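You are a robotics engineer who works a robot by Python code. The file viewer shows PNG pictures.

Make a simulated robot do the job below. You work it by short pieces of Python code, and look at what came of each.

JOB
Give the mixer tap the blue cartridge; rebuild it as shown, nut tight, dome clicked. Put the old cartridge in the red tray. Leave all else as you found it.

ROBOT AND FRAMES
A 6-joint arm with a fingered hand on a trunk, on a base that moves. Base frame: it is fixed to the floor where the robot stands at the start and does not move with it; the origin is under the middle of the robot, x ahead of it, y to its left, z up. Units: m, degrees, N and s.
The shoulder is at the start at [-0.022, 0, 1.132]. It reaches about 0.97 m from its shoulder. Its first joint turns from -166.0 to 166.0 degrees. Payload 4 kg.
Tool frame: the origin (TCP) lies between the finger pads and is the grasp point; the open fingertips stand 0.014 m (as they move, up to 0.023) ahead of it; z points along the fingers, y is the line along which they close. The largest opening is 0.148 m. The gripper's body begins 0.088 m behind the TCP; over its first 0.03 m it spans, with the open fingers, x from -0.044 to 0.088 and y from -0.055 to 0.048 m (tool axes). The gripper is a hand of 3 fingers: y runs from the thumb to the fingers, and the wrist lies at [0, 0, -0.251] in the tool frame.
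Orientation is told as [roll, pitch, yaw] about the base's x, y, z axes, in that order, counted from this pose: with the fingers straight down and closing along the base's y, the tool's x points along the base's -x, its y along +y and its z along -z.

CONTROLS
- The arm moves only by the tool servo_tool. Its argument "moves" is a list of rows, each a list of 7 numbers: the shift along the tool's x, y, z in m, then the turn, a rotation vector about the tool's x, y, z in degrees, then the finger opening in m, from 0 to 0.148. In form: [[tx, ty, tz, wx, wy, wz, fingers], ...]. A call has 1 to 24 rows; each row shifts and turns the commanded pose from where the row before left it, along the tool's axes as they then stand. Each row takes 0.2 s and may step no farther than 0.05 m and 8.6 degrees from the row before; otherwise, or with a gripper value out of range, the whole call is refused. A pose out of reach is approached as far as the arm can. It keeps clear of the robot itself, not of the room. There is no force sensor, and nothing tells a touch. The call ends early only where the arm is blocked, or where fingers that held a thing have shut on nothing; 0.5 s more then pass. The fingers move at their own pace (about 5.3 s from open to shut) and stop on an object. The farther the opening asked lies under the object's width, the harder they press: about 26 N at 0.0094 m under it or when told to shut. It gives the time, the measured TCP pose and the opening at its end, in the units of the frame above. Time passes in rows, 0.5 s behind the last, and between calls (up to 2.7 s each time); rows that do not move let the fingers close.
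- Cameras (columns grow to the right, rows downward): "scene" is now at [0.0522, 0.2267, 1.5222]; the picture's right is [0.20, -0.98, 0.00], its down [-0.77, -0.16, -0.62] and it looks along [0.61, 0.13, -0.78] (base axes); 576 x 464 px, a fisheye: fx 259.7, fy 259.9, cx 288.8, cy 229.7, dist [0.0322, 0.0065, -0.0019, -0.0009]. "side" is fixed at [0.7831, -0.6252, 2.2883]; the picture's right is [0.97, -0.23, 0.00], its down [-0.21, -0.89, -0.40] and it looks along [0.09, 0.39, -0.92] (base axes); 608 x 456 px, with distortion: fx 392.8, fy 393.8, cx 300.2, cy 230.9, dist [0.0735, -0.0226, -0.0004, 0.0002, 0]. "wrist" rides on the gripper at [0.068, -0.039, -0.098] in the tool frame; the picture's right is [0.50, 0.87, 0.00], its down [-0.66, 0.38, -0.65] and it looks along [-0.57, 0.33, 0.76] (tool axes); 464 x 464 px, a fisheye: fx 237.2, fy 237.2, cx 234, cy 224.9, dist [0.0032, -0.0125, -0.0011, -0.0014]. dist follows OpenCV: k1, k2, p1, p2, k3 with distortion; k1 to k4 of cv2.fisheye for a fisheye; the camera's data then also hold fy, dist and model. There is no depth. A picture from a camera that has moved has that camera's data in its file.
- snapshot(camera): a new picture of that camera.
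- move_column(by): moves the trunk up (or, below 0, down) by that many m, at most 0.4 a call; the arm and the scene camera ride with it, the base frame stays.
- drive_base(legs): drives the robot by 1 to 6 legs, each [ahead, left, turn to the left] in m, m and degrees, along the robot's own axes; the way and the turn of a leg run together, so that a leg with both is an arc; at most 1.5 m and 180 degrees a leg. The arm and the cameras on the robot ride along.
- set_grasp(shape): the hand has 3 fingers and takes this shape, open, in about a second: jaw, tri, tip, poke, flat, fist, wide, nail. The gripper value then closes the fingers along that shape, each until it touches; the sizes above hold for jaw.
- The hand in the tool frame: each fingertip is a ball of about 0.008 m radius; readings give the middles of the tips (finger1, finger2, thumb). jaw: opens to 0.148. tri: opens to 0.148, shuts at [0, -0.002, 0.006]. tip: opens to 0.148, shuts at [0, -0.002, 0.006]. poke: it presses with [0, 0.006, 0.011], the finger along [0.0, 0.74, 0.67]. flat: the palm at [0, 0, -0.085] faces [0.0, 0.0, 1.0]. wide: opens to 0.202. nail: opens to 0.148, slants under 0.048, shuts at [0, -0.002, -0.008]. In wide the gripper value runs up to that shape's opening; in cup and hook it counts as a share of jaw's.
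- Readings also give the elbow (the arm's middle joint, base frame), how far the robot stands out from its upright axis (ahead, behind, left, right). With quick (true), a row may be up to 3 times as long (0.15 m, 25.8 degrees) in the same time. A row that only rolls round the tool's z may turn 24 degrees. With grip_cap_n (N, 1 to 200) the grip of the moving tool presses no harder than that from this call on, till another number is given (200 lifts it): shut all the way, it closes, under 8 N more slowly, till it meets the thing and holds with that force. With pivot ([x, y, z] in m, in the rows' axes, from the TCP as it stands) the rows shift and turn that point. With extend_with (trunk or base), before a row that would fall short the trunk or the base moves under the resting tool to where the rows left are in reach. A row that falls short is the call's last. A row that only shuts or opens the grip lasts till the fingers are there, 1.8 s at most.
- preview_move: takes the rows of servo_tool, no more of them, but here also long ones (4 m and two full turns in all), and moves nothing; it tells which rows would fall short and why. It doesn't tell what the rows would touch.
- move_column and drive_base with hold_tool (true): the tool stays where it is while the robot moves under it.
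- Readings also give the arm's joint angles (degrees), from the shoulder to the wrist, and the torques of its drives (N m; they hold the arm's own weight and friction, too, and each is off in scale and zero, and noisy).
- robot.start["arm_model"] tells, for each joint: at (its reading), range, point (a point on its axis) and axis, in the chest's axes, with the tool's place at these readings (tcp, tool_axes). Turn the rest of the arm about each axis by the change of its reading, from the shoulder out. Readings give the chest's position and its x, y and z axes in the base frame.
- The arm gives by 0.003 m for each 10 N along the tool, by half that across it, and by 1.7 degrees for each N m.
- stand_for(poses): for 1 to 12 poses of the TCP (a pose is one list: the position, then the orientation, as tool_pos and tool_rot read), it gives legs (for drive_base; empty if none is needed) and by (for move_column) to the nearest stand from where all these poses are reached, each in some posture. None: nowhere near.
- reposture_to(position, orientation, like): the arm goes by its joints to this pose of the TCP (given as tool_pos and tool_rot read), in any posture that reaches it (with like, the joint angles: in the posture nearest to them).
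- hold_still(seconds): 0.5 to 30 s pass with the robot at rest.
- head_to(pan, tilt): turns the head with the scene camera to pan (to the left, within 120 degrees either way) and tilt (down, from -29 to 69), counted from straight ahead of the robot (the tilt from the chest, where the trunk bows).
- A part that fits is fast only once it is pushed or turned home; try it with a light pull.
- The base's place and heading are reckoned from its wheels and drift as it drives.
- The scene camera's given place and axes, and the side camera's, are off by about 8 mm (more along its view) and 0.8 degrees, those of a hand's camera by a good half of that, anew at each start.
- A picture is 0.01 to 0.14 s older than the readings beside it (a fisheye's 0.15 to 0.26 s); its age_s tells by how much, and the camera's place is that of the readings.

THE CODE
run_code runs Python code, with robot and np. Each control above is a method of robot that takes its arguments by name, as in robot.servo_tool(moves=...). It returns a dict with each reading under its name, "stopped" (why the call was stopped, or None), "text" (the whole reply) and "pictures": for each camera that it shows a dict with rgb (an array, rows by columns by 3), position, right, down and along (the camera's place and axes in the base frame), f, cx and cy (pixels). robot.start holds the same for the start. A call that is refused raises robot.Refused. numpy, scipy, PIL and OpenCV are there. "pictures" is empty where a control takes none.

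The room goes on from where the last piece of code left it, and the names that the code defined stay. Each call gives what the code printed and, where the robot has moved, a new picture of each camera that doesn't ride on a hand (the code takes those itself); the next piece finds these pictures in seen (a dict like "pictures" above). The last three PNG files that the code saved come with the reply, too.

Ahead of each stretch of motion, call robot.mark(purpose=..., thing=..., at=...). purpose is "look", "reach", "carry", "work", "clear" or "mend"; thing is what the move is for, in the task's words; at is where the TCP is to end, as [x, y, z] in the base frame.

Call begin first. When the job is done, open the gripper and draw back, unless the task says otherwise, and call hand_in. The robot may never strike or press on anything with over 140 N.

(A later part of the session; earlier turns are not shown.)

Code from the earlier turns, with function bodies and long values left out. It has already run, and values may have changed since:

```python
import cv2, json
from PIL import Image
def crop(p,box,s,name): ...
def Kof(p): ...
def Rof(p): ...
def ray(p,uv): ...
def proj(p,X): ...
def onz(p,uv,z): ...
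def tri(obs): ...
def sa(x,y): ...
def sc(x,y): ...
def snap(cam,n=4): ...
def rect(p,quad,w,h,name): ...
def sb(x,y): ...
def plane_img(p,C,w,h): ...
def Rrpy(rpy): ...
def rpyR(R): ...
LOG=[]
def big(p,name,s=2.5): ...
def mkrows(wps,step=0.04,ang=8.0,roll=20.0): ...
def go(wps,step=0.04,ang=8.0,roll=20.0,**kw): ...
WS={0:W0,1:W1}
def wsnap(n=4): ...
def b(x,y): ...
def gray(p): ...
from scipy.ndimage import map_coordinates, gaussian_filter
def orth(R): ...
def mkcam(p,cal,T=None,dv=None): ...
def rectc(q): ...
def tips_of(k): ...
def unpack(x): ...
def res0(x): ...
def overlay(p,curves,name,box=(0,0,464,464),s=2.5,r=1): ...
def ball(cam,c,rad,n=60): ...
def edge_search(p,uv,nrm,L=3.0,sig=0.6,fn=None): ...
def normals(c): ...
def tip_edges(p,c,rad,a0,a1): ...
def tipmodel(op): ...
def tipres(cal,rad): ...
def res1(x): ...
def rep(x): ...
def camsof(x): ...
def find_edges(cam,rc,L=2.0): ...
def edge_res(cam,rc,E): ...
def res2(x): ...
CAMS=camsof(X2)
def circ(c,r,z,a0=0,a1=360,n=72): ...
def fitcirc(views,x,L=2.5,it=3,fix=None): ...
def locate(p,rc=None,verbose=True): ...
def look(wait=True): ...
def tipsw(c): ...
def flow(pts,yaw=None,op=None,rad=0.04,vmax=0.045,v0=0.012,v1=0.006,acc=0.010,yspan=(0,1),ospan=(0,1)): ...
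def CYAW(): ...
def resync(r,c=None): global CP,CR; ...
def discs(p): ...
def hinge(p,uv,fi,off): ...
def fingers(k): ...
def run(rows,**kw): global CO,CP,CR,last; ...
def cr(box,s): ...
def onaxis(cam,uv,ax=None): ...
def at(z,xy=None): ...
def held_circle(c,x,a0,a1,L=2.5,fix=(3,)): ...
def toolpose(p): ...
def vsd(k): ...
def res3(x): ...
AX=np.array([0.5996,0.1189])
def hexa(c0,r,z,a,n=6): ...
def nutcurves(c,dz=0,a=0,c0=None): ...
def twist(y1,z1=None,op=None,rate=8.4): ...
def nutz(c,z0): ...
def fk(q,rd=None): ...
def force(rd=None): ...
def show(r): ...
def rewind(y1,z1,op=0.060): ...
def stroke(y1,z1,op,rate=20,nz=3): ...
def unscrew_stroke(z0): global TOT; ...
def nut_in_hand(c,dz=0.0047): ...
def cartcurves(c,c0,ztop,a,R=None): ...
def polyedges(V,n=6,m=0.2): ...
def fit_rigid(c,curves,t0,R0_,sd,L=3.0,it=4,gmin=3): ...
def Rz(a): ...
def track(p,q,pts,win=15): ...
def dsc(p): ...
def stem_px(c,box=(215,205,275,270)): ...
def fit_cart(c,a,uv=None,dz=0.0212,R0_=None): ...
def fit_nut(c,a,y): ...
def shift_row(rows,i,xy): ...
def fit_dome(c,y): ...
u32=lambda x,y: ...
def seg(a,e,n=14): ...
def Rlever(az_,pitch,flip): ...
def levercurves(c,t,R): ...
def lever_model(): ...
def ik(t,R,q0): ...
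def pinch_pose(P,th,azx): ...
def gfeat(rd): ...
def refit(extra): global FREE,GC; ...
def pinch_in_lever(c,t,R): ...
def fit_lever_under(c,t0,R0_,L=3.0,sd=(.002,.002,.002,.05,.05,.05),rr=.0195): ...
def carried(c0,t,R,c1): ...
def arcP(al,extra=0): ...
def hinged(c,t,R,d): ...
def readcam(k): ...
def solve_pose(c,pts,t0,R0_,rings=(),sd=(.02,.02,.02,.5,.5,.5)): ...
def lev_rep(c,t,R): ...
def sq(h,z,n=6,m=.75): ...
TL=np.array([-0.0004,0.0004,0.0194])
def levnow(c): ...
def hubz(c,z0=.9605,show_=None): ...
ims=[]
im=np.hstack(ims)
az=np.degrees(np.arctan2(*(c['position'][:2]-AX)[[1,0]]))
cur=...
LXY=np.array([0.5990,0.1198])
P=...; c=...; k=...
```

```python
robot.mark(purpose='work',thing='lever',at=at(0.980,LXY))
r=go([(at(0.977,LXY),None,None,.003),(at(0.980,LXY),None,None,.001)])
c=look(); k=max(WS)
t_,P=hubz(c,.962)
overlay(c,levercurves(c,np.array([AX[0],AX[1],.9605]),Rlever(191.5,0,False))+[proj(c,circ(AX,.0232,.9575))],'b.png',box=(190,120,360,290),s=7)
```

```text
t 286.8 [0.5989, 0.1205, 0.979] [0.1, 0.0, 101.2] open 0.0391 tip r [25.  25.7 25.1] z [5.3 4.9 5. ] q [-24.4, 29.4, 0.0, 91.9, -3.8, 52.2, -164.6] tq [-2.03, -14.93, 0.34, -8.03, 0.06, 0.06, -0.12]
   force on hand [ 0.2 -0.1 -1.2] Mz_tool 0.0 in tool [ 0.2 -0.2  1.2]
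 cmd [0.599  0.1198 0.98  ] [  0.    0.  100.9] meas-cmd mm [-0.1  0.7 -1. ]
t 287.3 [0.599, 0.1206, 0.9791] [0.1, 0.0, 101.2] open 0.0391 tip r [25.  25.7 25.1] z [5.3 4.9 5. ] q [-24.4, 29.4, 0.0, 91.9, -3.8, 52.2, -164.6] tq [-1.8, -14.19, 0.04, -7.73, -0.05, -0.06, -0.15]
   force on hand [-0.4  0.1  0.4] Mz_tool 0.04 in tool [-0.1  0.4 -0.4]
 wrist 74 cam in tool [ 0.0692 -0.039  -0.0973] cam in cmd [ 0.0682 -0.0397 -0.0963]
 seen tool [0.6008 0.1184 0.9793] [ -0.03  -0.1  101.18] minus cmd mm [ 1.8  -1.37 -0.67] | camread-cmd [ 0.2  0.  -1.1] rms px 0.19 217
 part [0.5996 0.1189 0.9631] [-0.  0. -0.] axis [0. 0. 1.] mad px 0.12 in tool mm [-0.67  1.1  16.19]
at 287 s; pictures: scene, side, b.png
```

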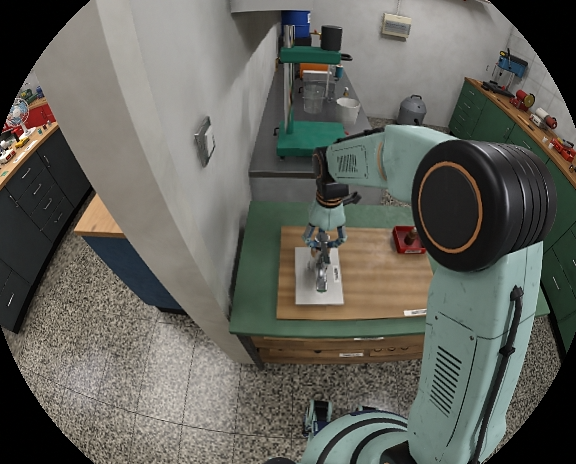

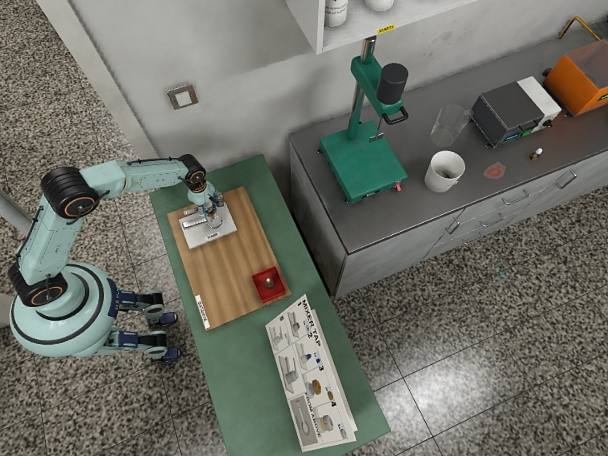

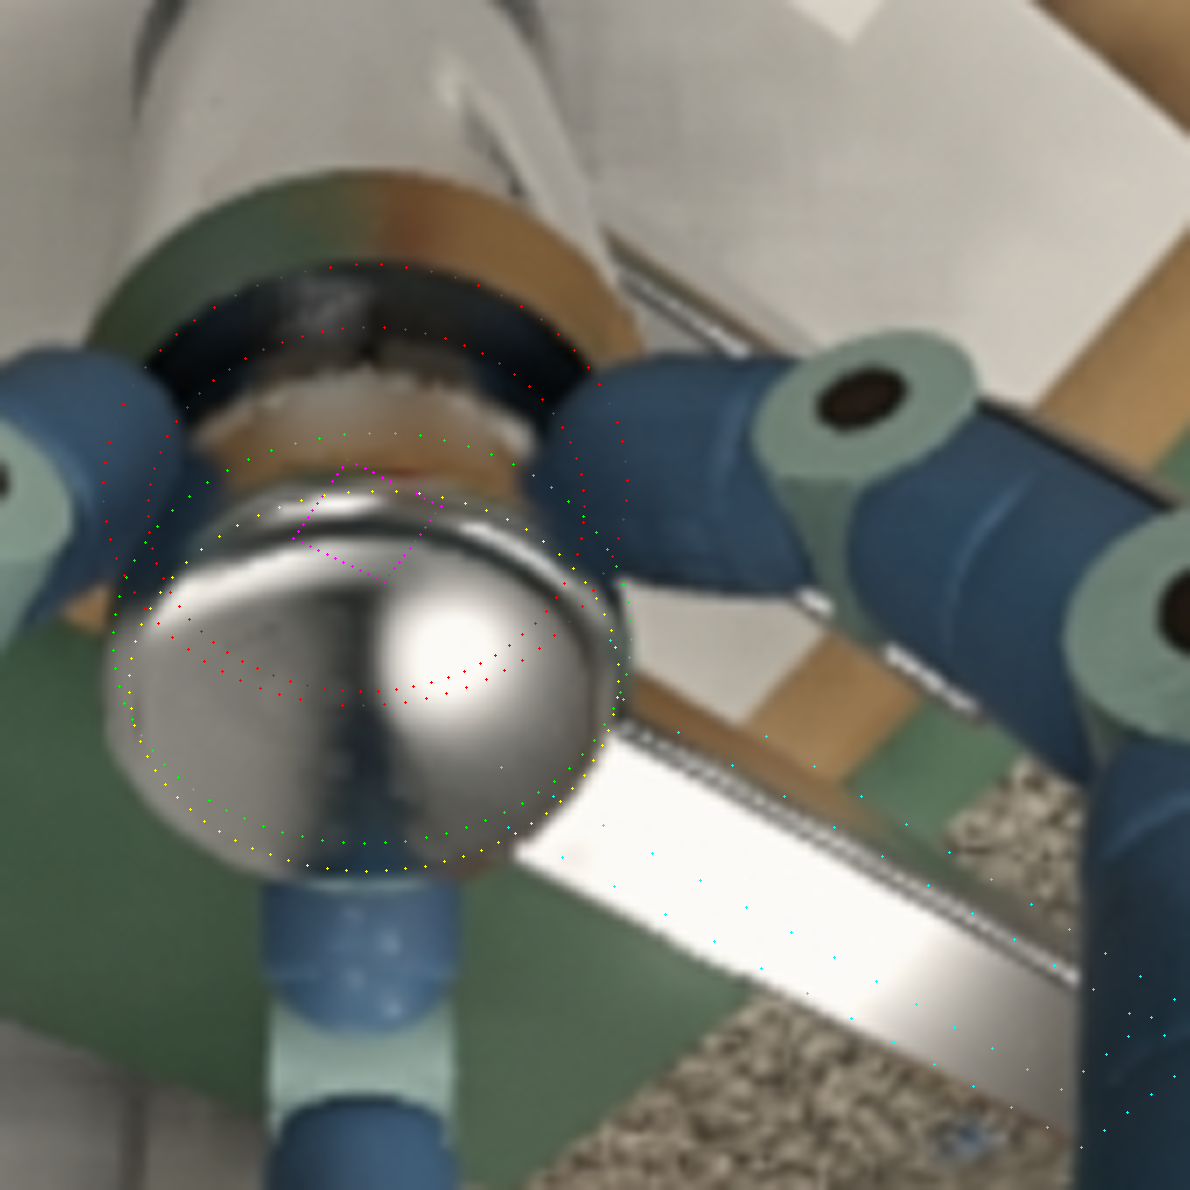

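```python
robot.mark(purpose='work',thing='lever',at=at(0.975,LXY))
r=go([(at(0.975,LXY),None,None,.002)])
robot.mark(purpose='clear',thing='lever',at=at(0.975,LXY))
r=go([(None,None,0.064)])
c=look(); k=max(WS)
t_,P=hubz(c,.961)
overlay(c,levercurves(c,np.array([AX[0],AX[1],.9605]),Rlever(191.5,0,False))+[proj(c,circ(AX,.0232,.9575))],'b.png',box=(180,120,380,310),s=6)
crop(c,(180,120,380,310),6,'c.png')
```

```text
t 288.2 [0.5997, 0.1196, 0.9782] [0.0, 0.0, 101.2] open 0.039 tip r [25.  25.7 25.1] z [3.9 4.9 5. ] q [-24.4, 29.6, 0.0, 91.9, -3.8, 51.9, -164.6] tq [-1.79, -12.87, 0.41, -6.19, 0.01, -0.25, -0.09]
   force on hand [-0.9 -0.3  3.8] Mz_tool -0.02 in tool [ 0.2  0.9 -3.8]
 cmd [0.599  0.1198 0.975 ] [  0.    0.  100.9] meas-cmd mm [ 0.7 -0.2  3.2]
t 289.4 [0.6001, 0.1207, 0.9757] [0.1, 0.0, 101.2] open 0.0637 tip r [40.8 39.3 39.7] z [6.3 5.9 6.1] q [-24.4, 29.8, 0.0, 92.0, -3.8, 51.7, -164.5] tq [-2.21, -14.34, 0.68, -7.71, 0.0, 0.01, -0.1]
   force on hand [-0.1 -0.1  0. ] Mz_tool 0.0 in tool [ 0.   0.1 -0. ]
 cmd [0.599  0.1198 0.975 ] [  0.    0.  100.9] meas-cmd mm [1.1 0.9 0.7]
t 289.9 [0.6, 0.1207, 0.9757] [0.1, 0.0, 101.2] open 0.0639 tip r [40.8 39.3 39.7] z [6.3 5.9 6.1] q [-24.4, 29.8, 0.0, 92.0, -3.8, 51.7, -164.5] tq [-2.13, -14.75, 0.2, -7.54, 0.0, -0.03, -0.07]
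   force on hand [-0.2 -0.  -0.3] Mz_tool -0.03 in tool [-0.   0.2  0.3]
 wrist 75 cam in tool [ 0.0678 -0.0384 -0.0974] cam in cmd [ 0.0669 -0.0401 -0.098 ]
 seen tool [0.6009 0.1186 0.9742] [ -0.01  -0.06 101.2 ] minus cmd mm [ 1.92 -1.18 -0.77] | camread-cmd [0.8 0.9 0.5] rms px 0.16 197
 part [0.5996 0.1189 0.9619] [-0.  0. -0.] axis [0. 0. 1.] mad px 0.32 in tool mm [-0.52  1.24 12.36]
at 290 s; pictures: scene, side, b.png, c.png
```

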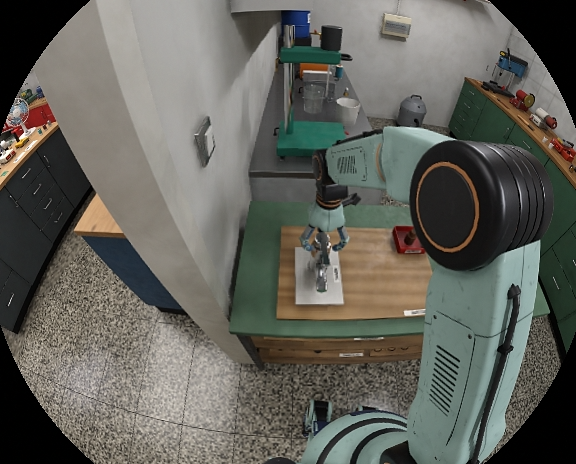

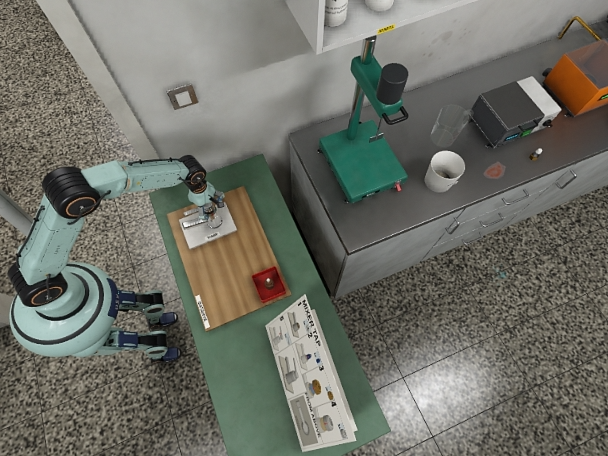

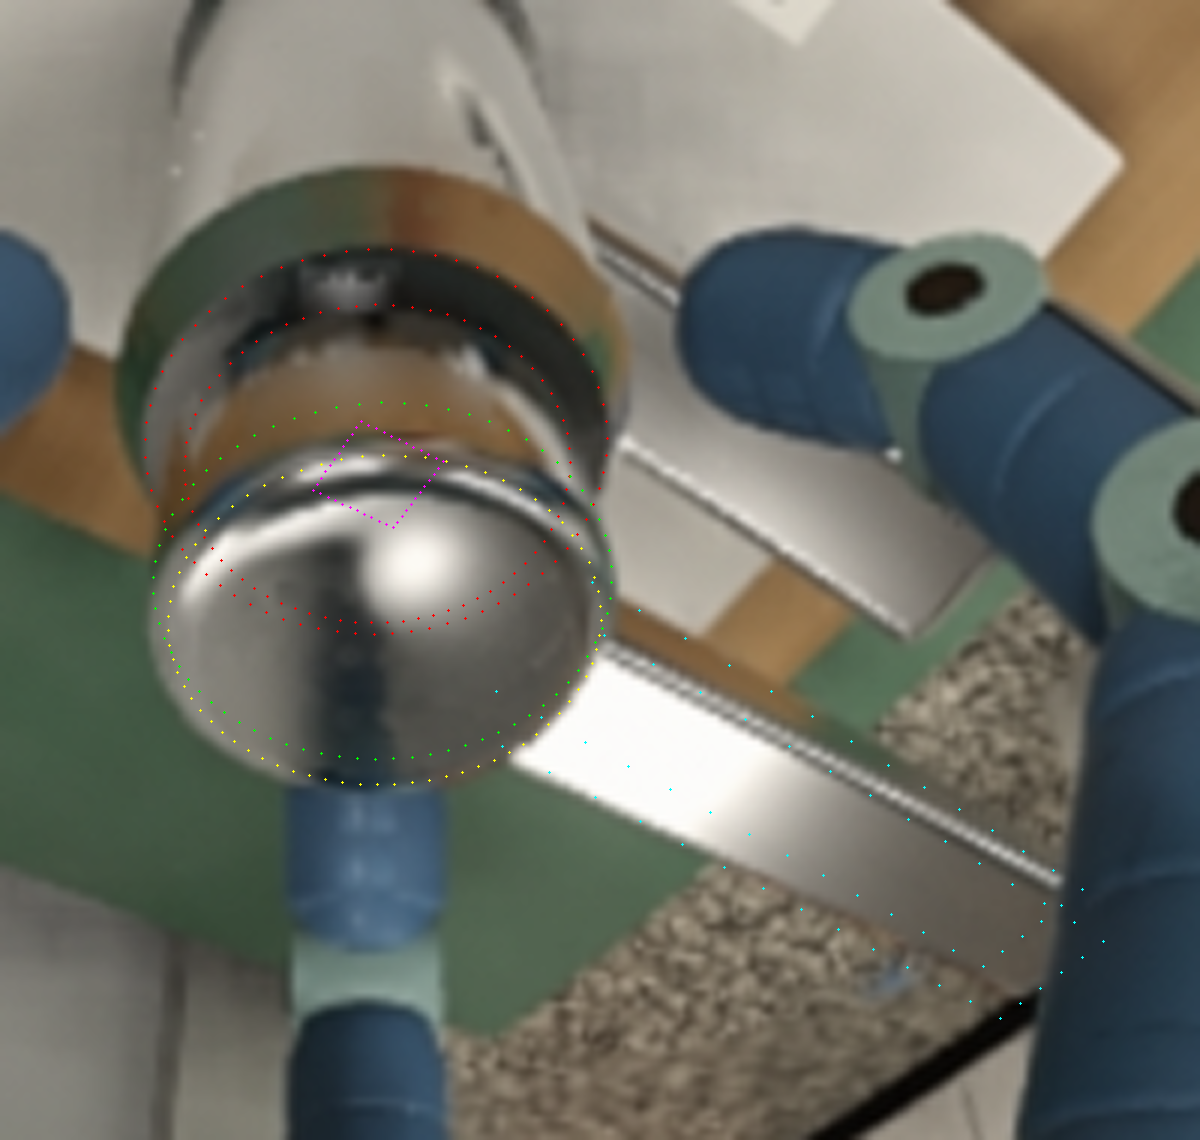

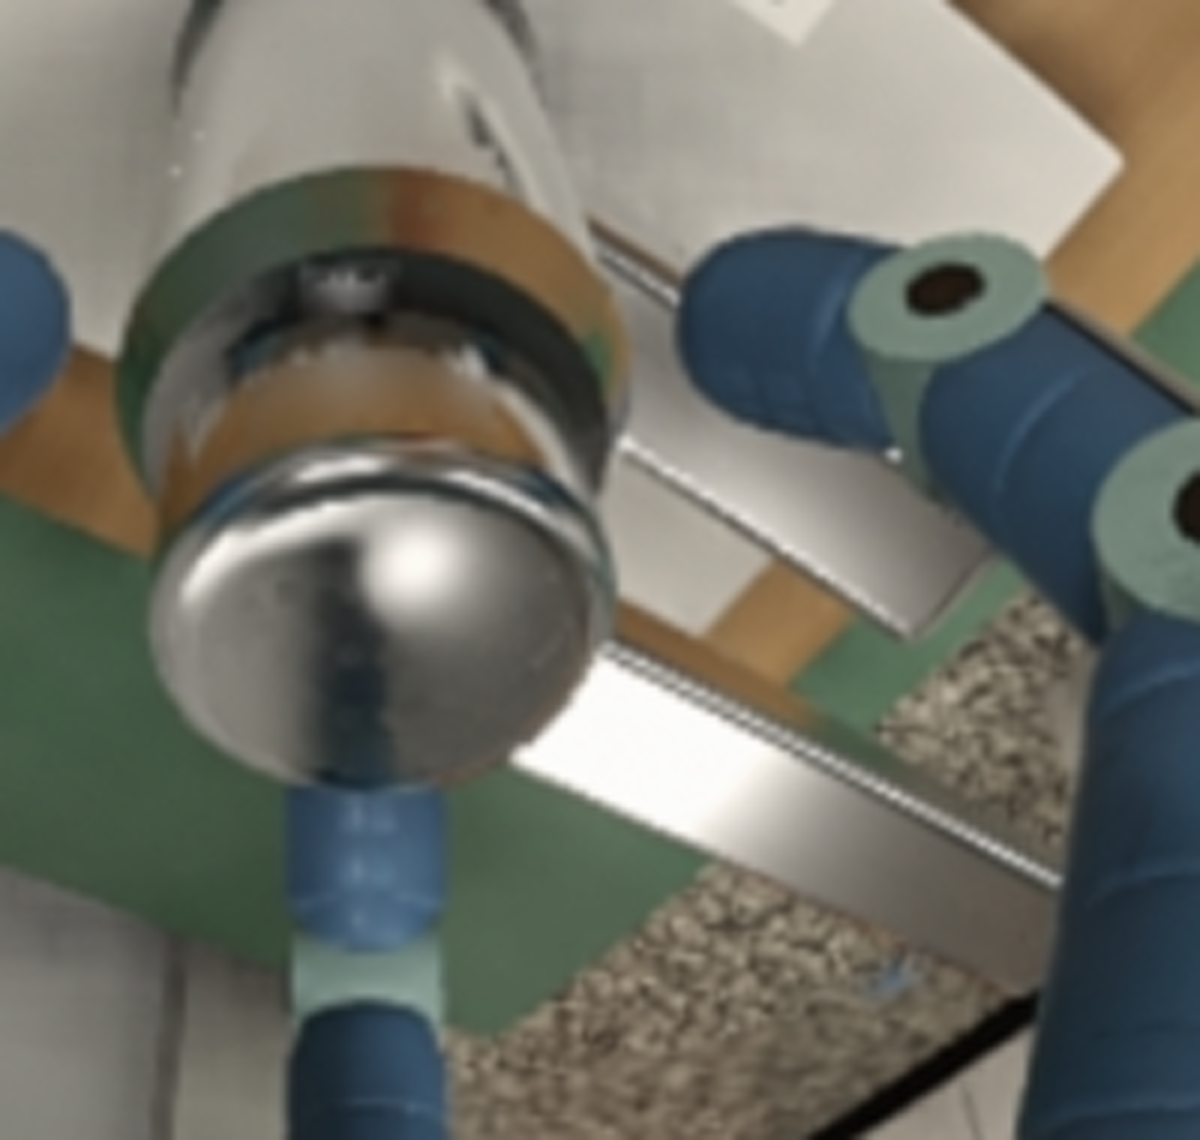

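```python
end=[0.575,0.04,1.12]
robot.mark(purpose='clear',thing='mixer tap',at=end)
wp=flow([at(1.06,LXY),end],yaw=80,op=0.10,rad=.04,vmax=.035,v0=.008,v1=.006,acc=.008,yspan=(.35,1),ospan=(.1,1))
pv=robot.preview_move(moves=mkrows(wp))['text'];print(pv)
if 'every row' in pv:
    r=go(wp)
    c=look(); k=max(WS)
    overlay(c,levercurves(c,np.array([AX[0],AX[1],.9605]),Rlever(191.4,0,False))[2:],'a.png',box=(0,0,464,464),s=2.6)
    s=snap('scene',8); crop(s,(250,190,470,340),5,'b.png')
    s2=snap('side',8); crop(s2,(150,165,320,345),6,'c.png')
```

```text
every row is in reach
fingertips at the last pose, as now bent (base frame): [[0.55, 0.009, 1.114], [0.562, 0.077, 1.114], [0.615, 0.033, 1.114]]
t 292.3 [0.5748, 0.0398, 1.1185] [-0.2, -0.3, 80.0] open 0.099 tip r [57.3 58.1 57.3] z [6.2 6.1 6.9] q [-17.5, 13.0, 0.0, 93.2, -2.2, 66.6, -151.7] tq [-2.47, -11.59, 0.54, -8.8, -0.11, 0.08, -0.11]
   force on hand [ 0.1  0.3 -0.6] Mz_tool 0.03 in tool [-0.3 -0.   0.6]
 cmd [0.575 0.04  1.12 ] [ 0.  0. 80.] meas-cmd mm [-0.2 -0.2 -1.5]
t 292.8 [0.5751, 0.0402, 1.1183] [-0.2, -0.2, 80.0] open 0.099 tip r [57.3 58.1 57.3] z [6.2 6.1 6.9] q [-17.5, 13.0, 0.0, 93.2, -2.2, 66.7, -151.7] tq [-1.66, -11.26, 0.05, -8.5, 0.03, -0.01, -0.09]
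   force on hand [-0.2 -0.1  0.3] Mz_tool -0.02 in tool [ 0.1  0.1 -0.3]
 wrist 76 cam in tool [ 0.0671 -0.0406 -0.0984] cam in cmd [ 0.0672 -0.0403 -0.0966]
 seen tool [0.5765 0.0401 1.1189] [-0.12 -0.16 80.04] minus cmd mm [ 1.53  0.14 -1.06] | camread-cmd [ 0.9  0.4 -1.3] rms px 0.17 267
at 293 s; pictures: scene, side, a.png, b.png, c.png
```

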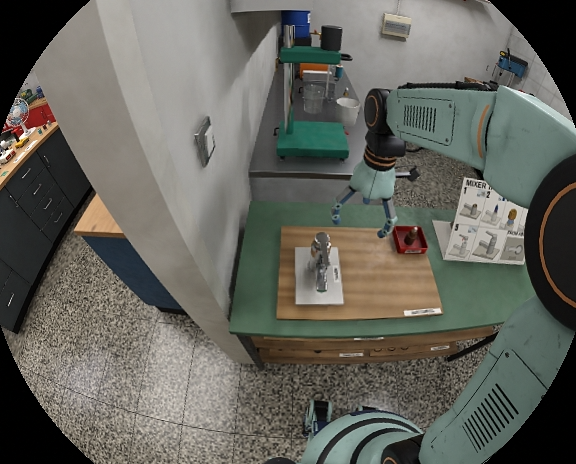

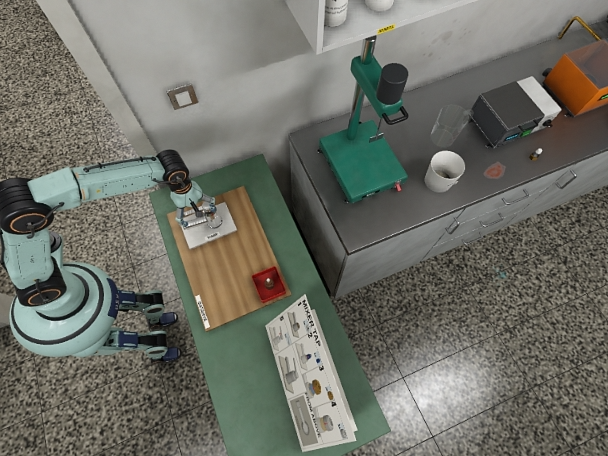

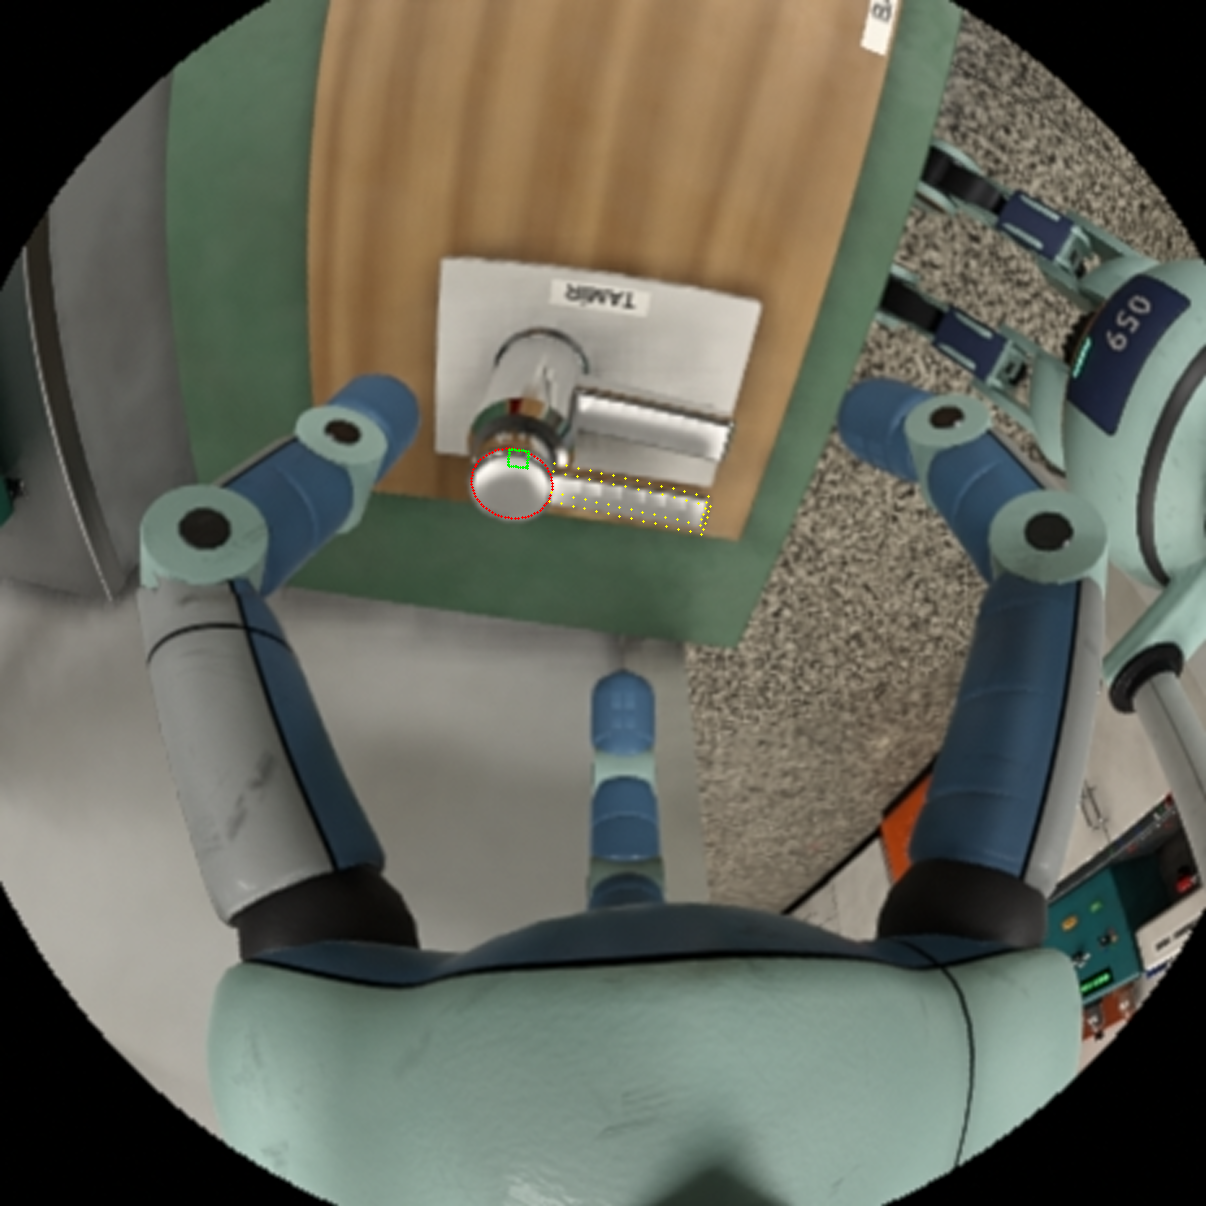

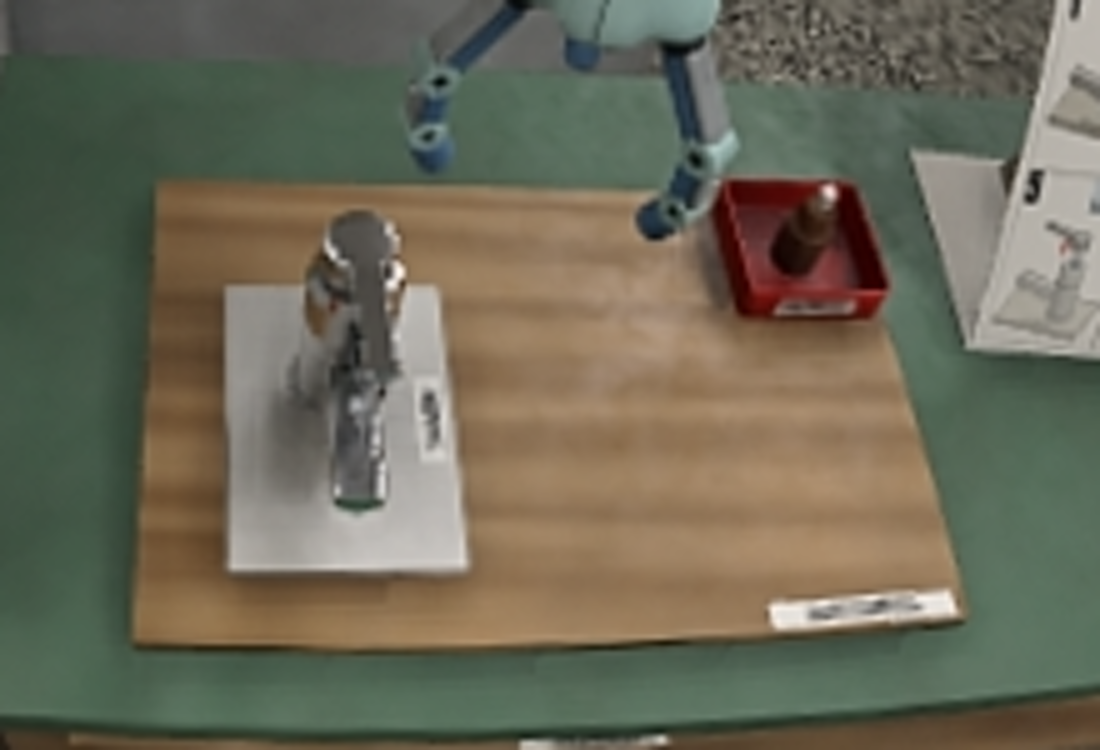

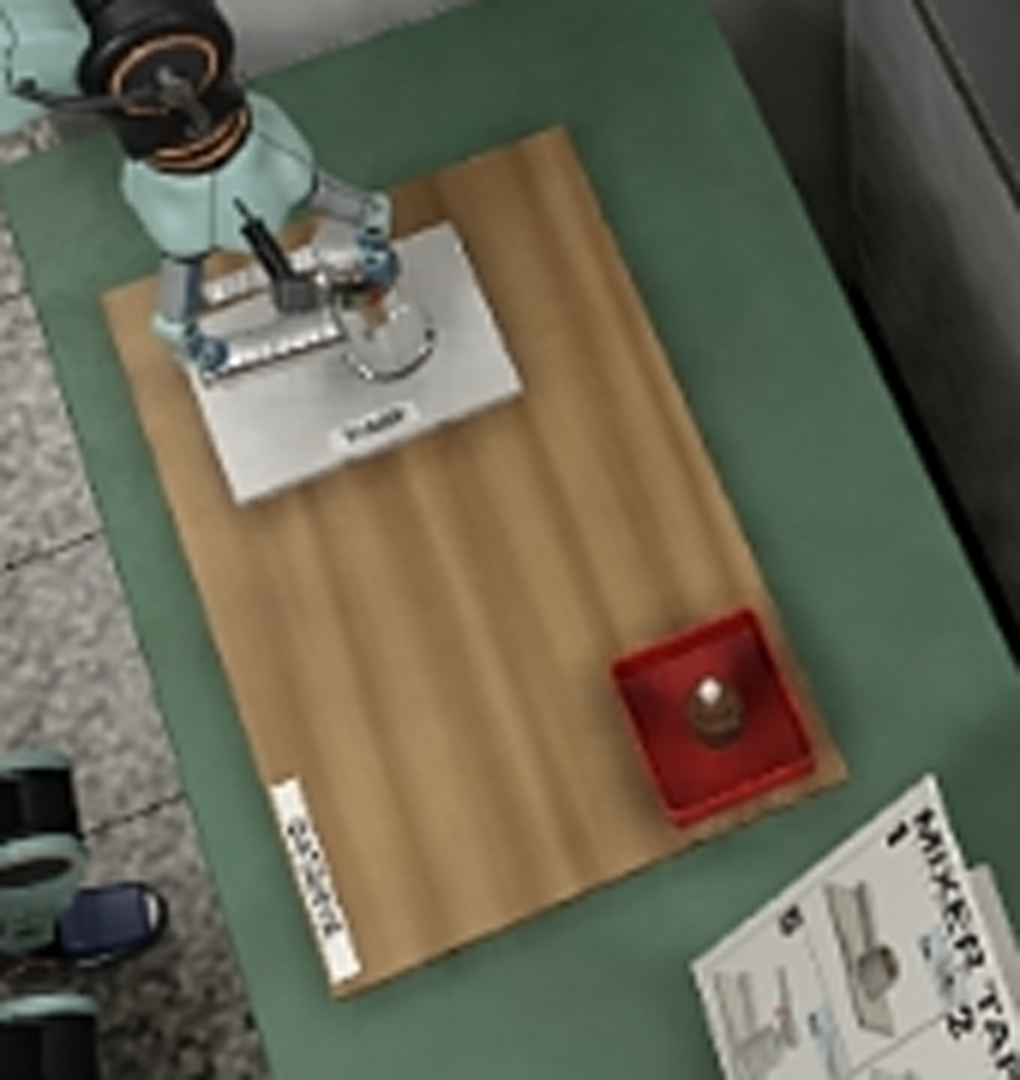

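```python
a=robot.start['pictures']['side']['rgb'];b_=s2['rgb']
d=np.abs(gaussian_filter(a.astype(float),(1,1,0))-gaussian_filter(b_.astype(float),(1,1,0)))
Image.fromarray(np.hstack([a,b_,np.clip(d*4,0,255).astype(np.uint8)])).save('a.png')
```

```text
at 293 s; pictures: a.png
```

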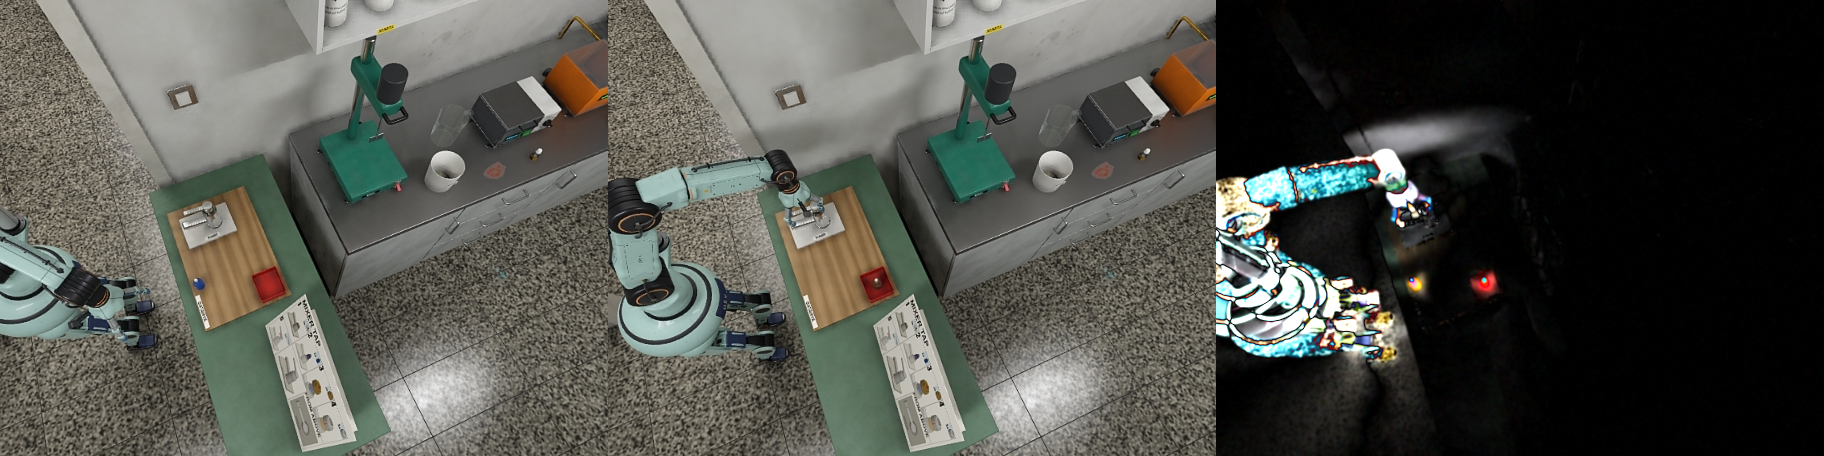

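Request:
hand_in()

```text
Handed in.
```

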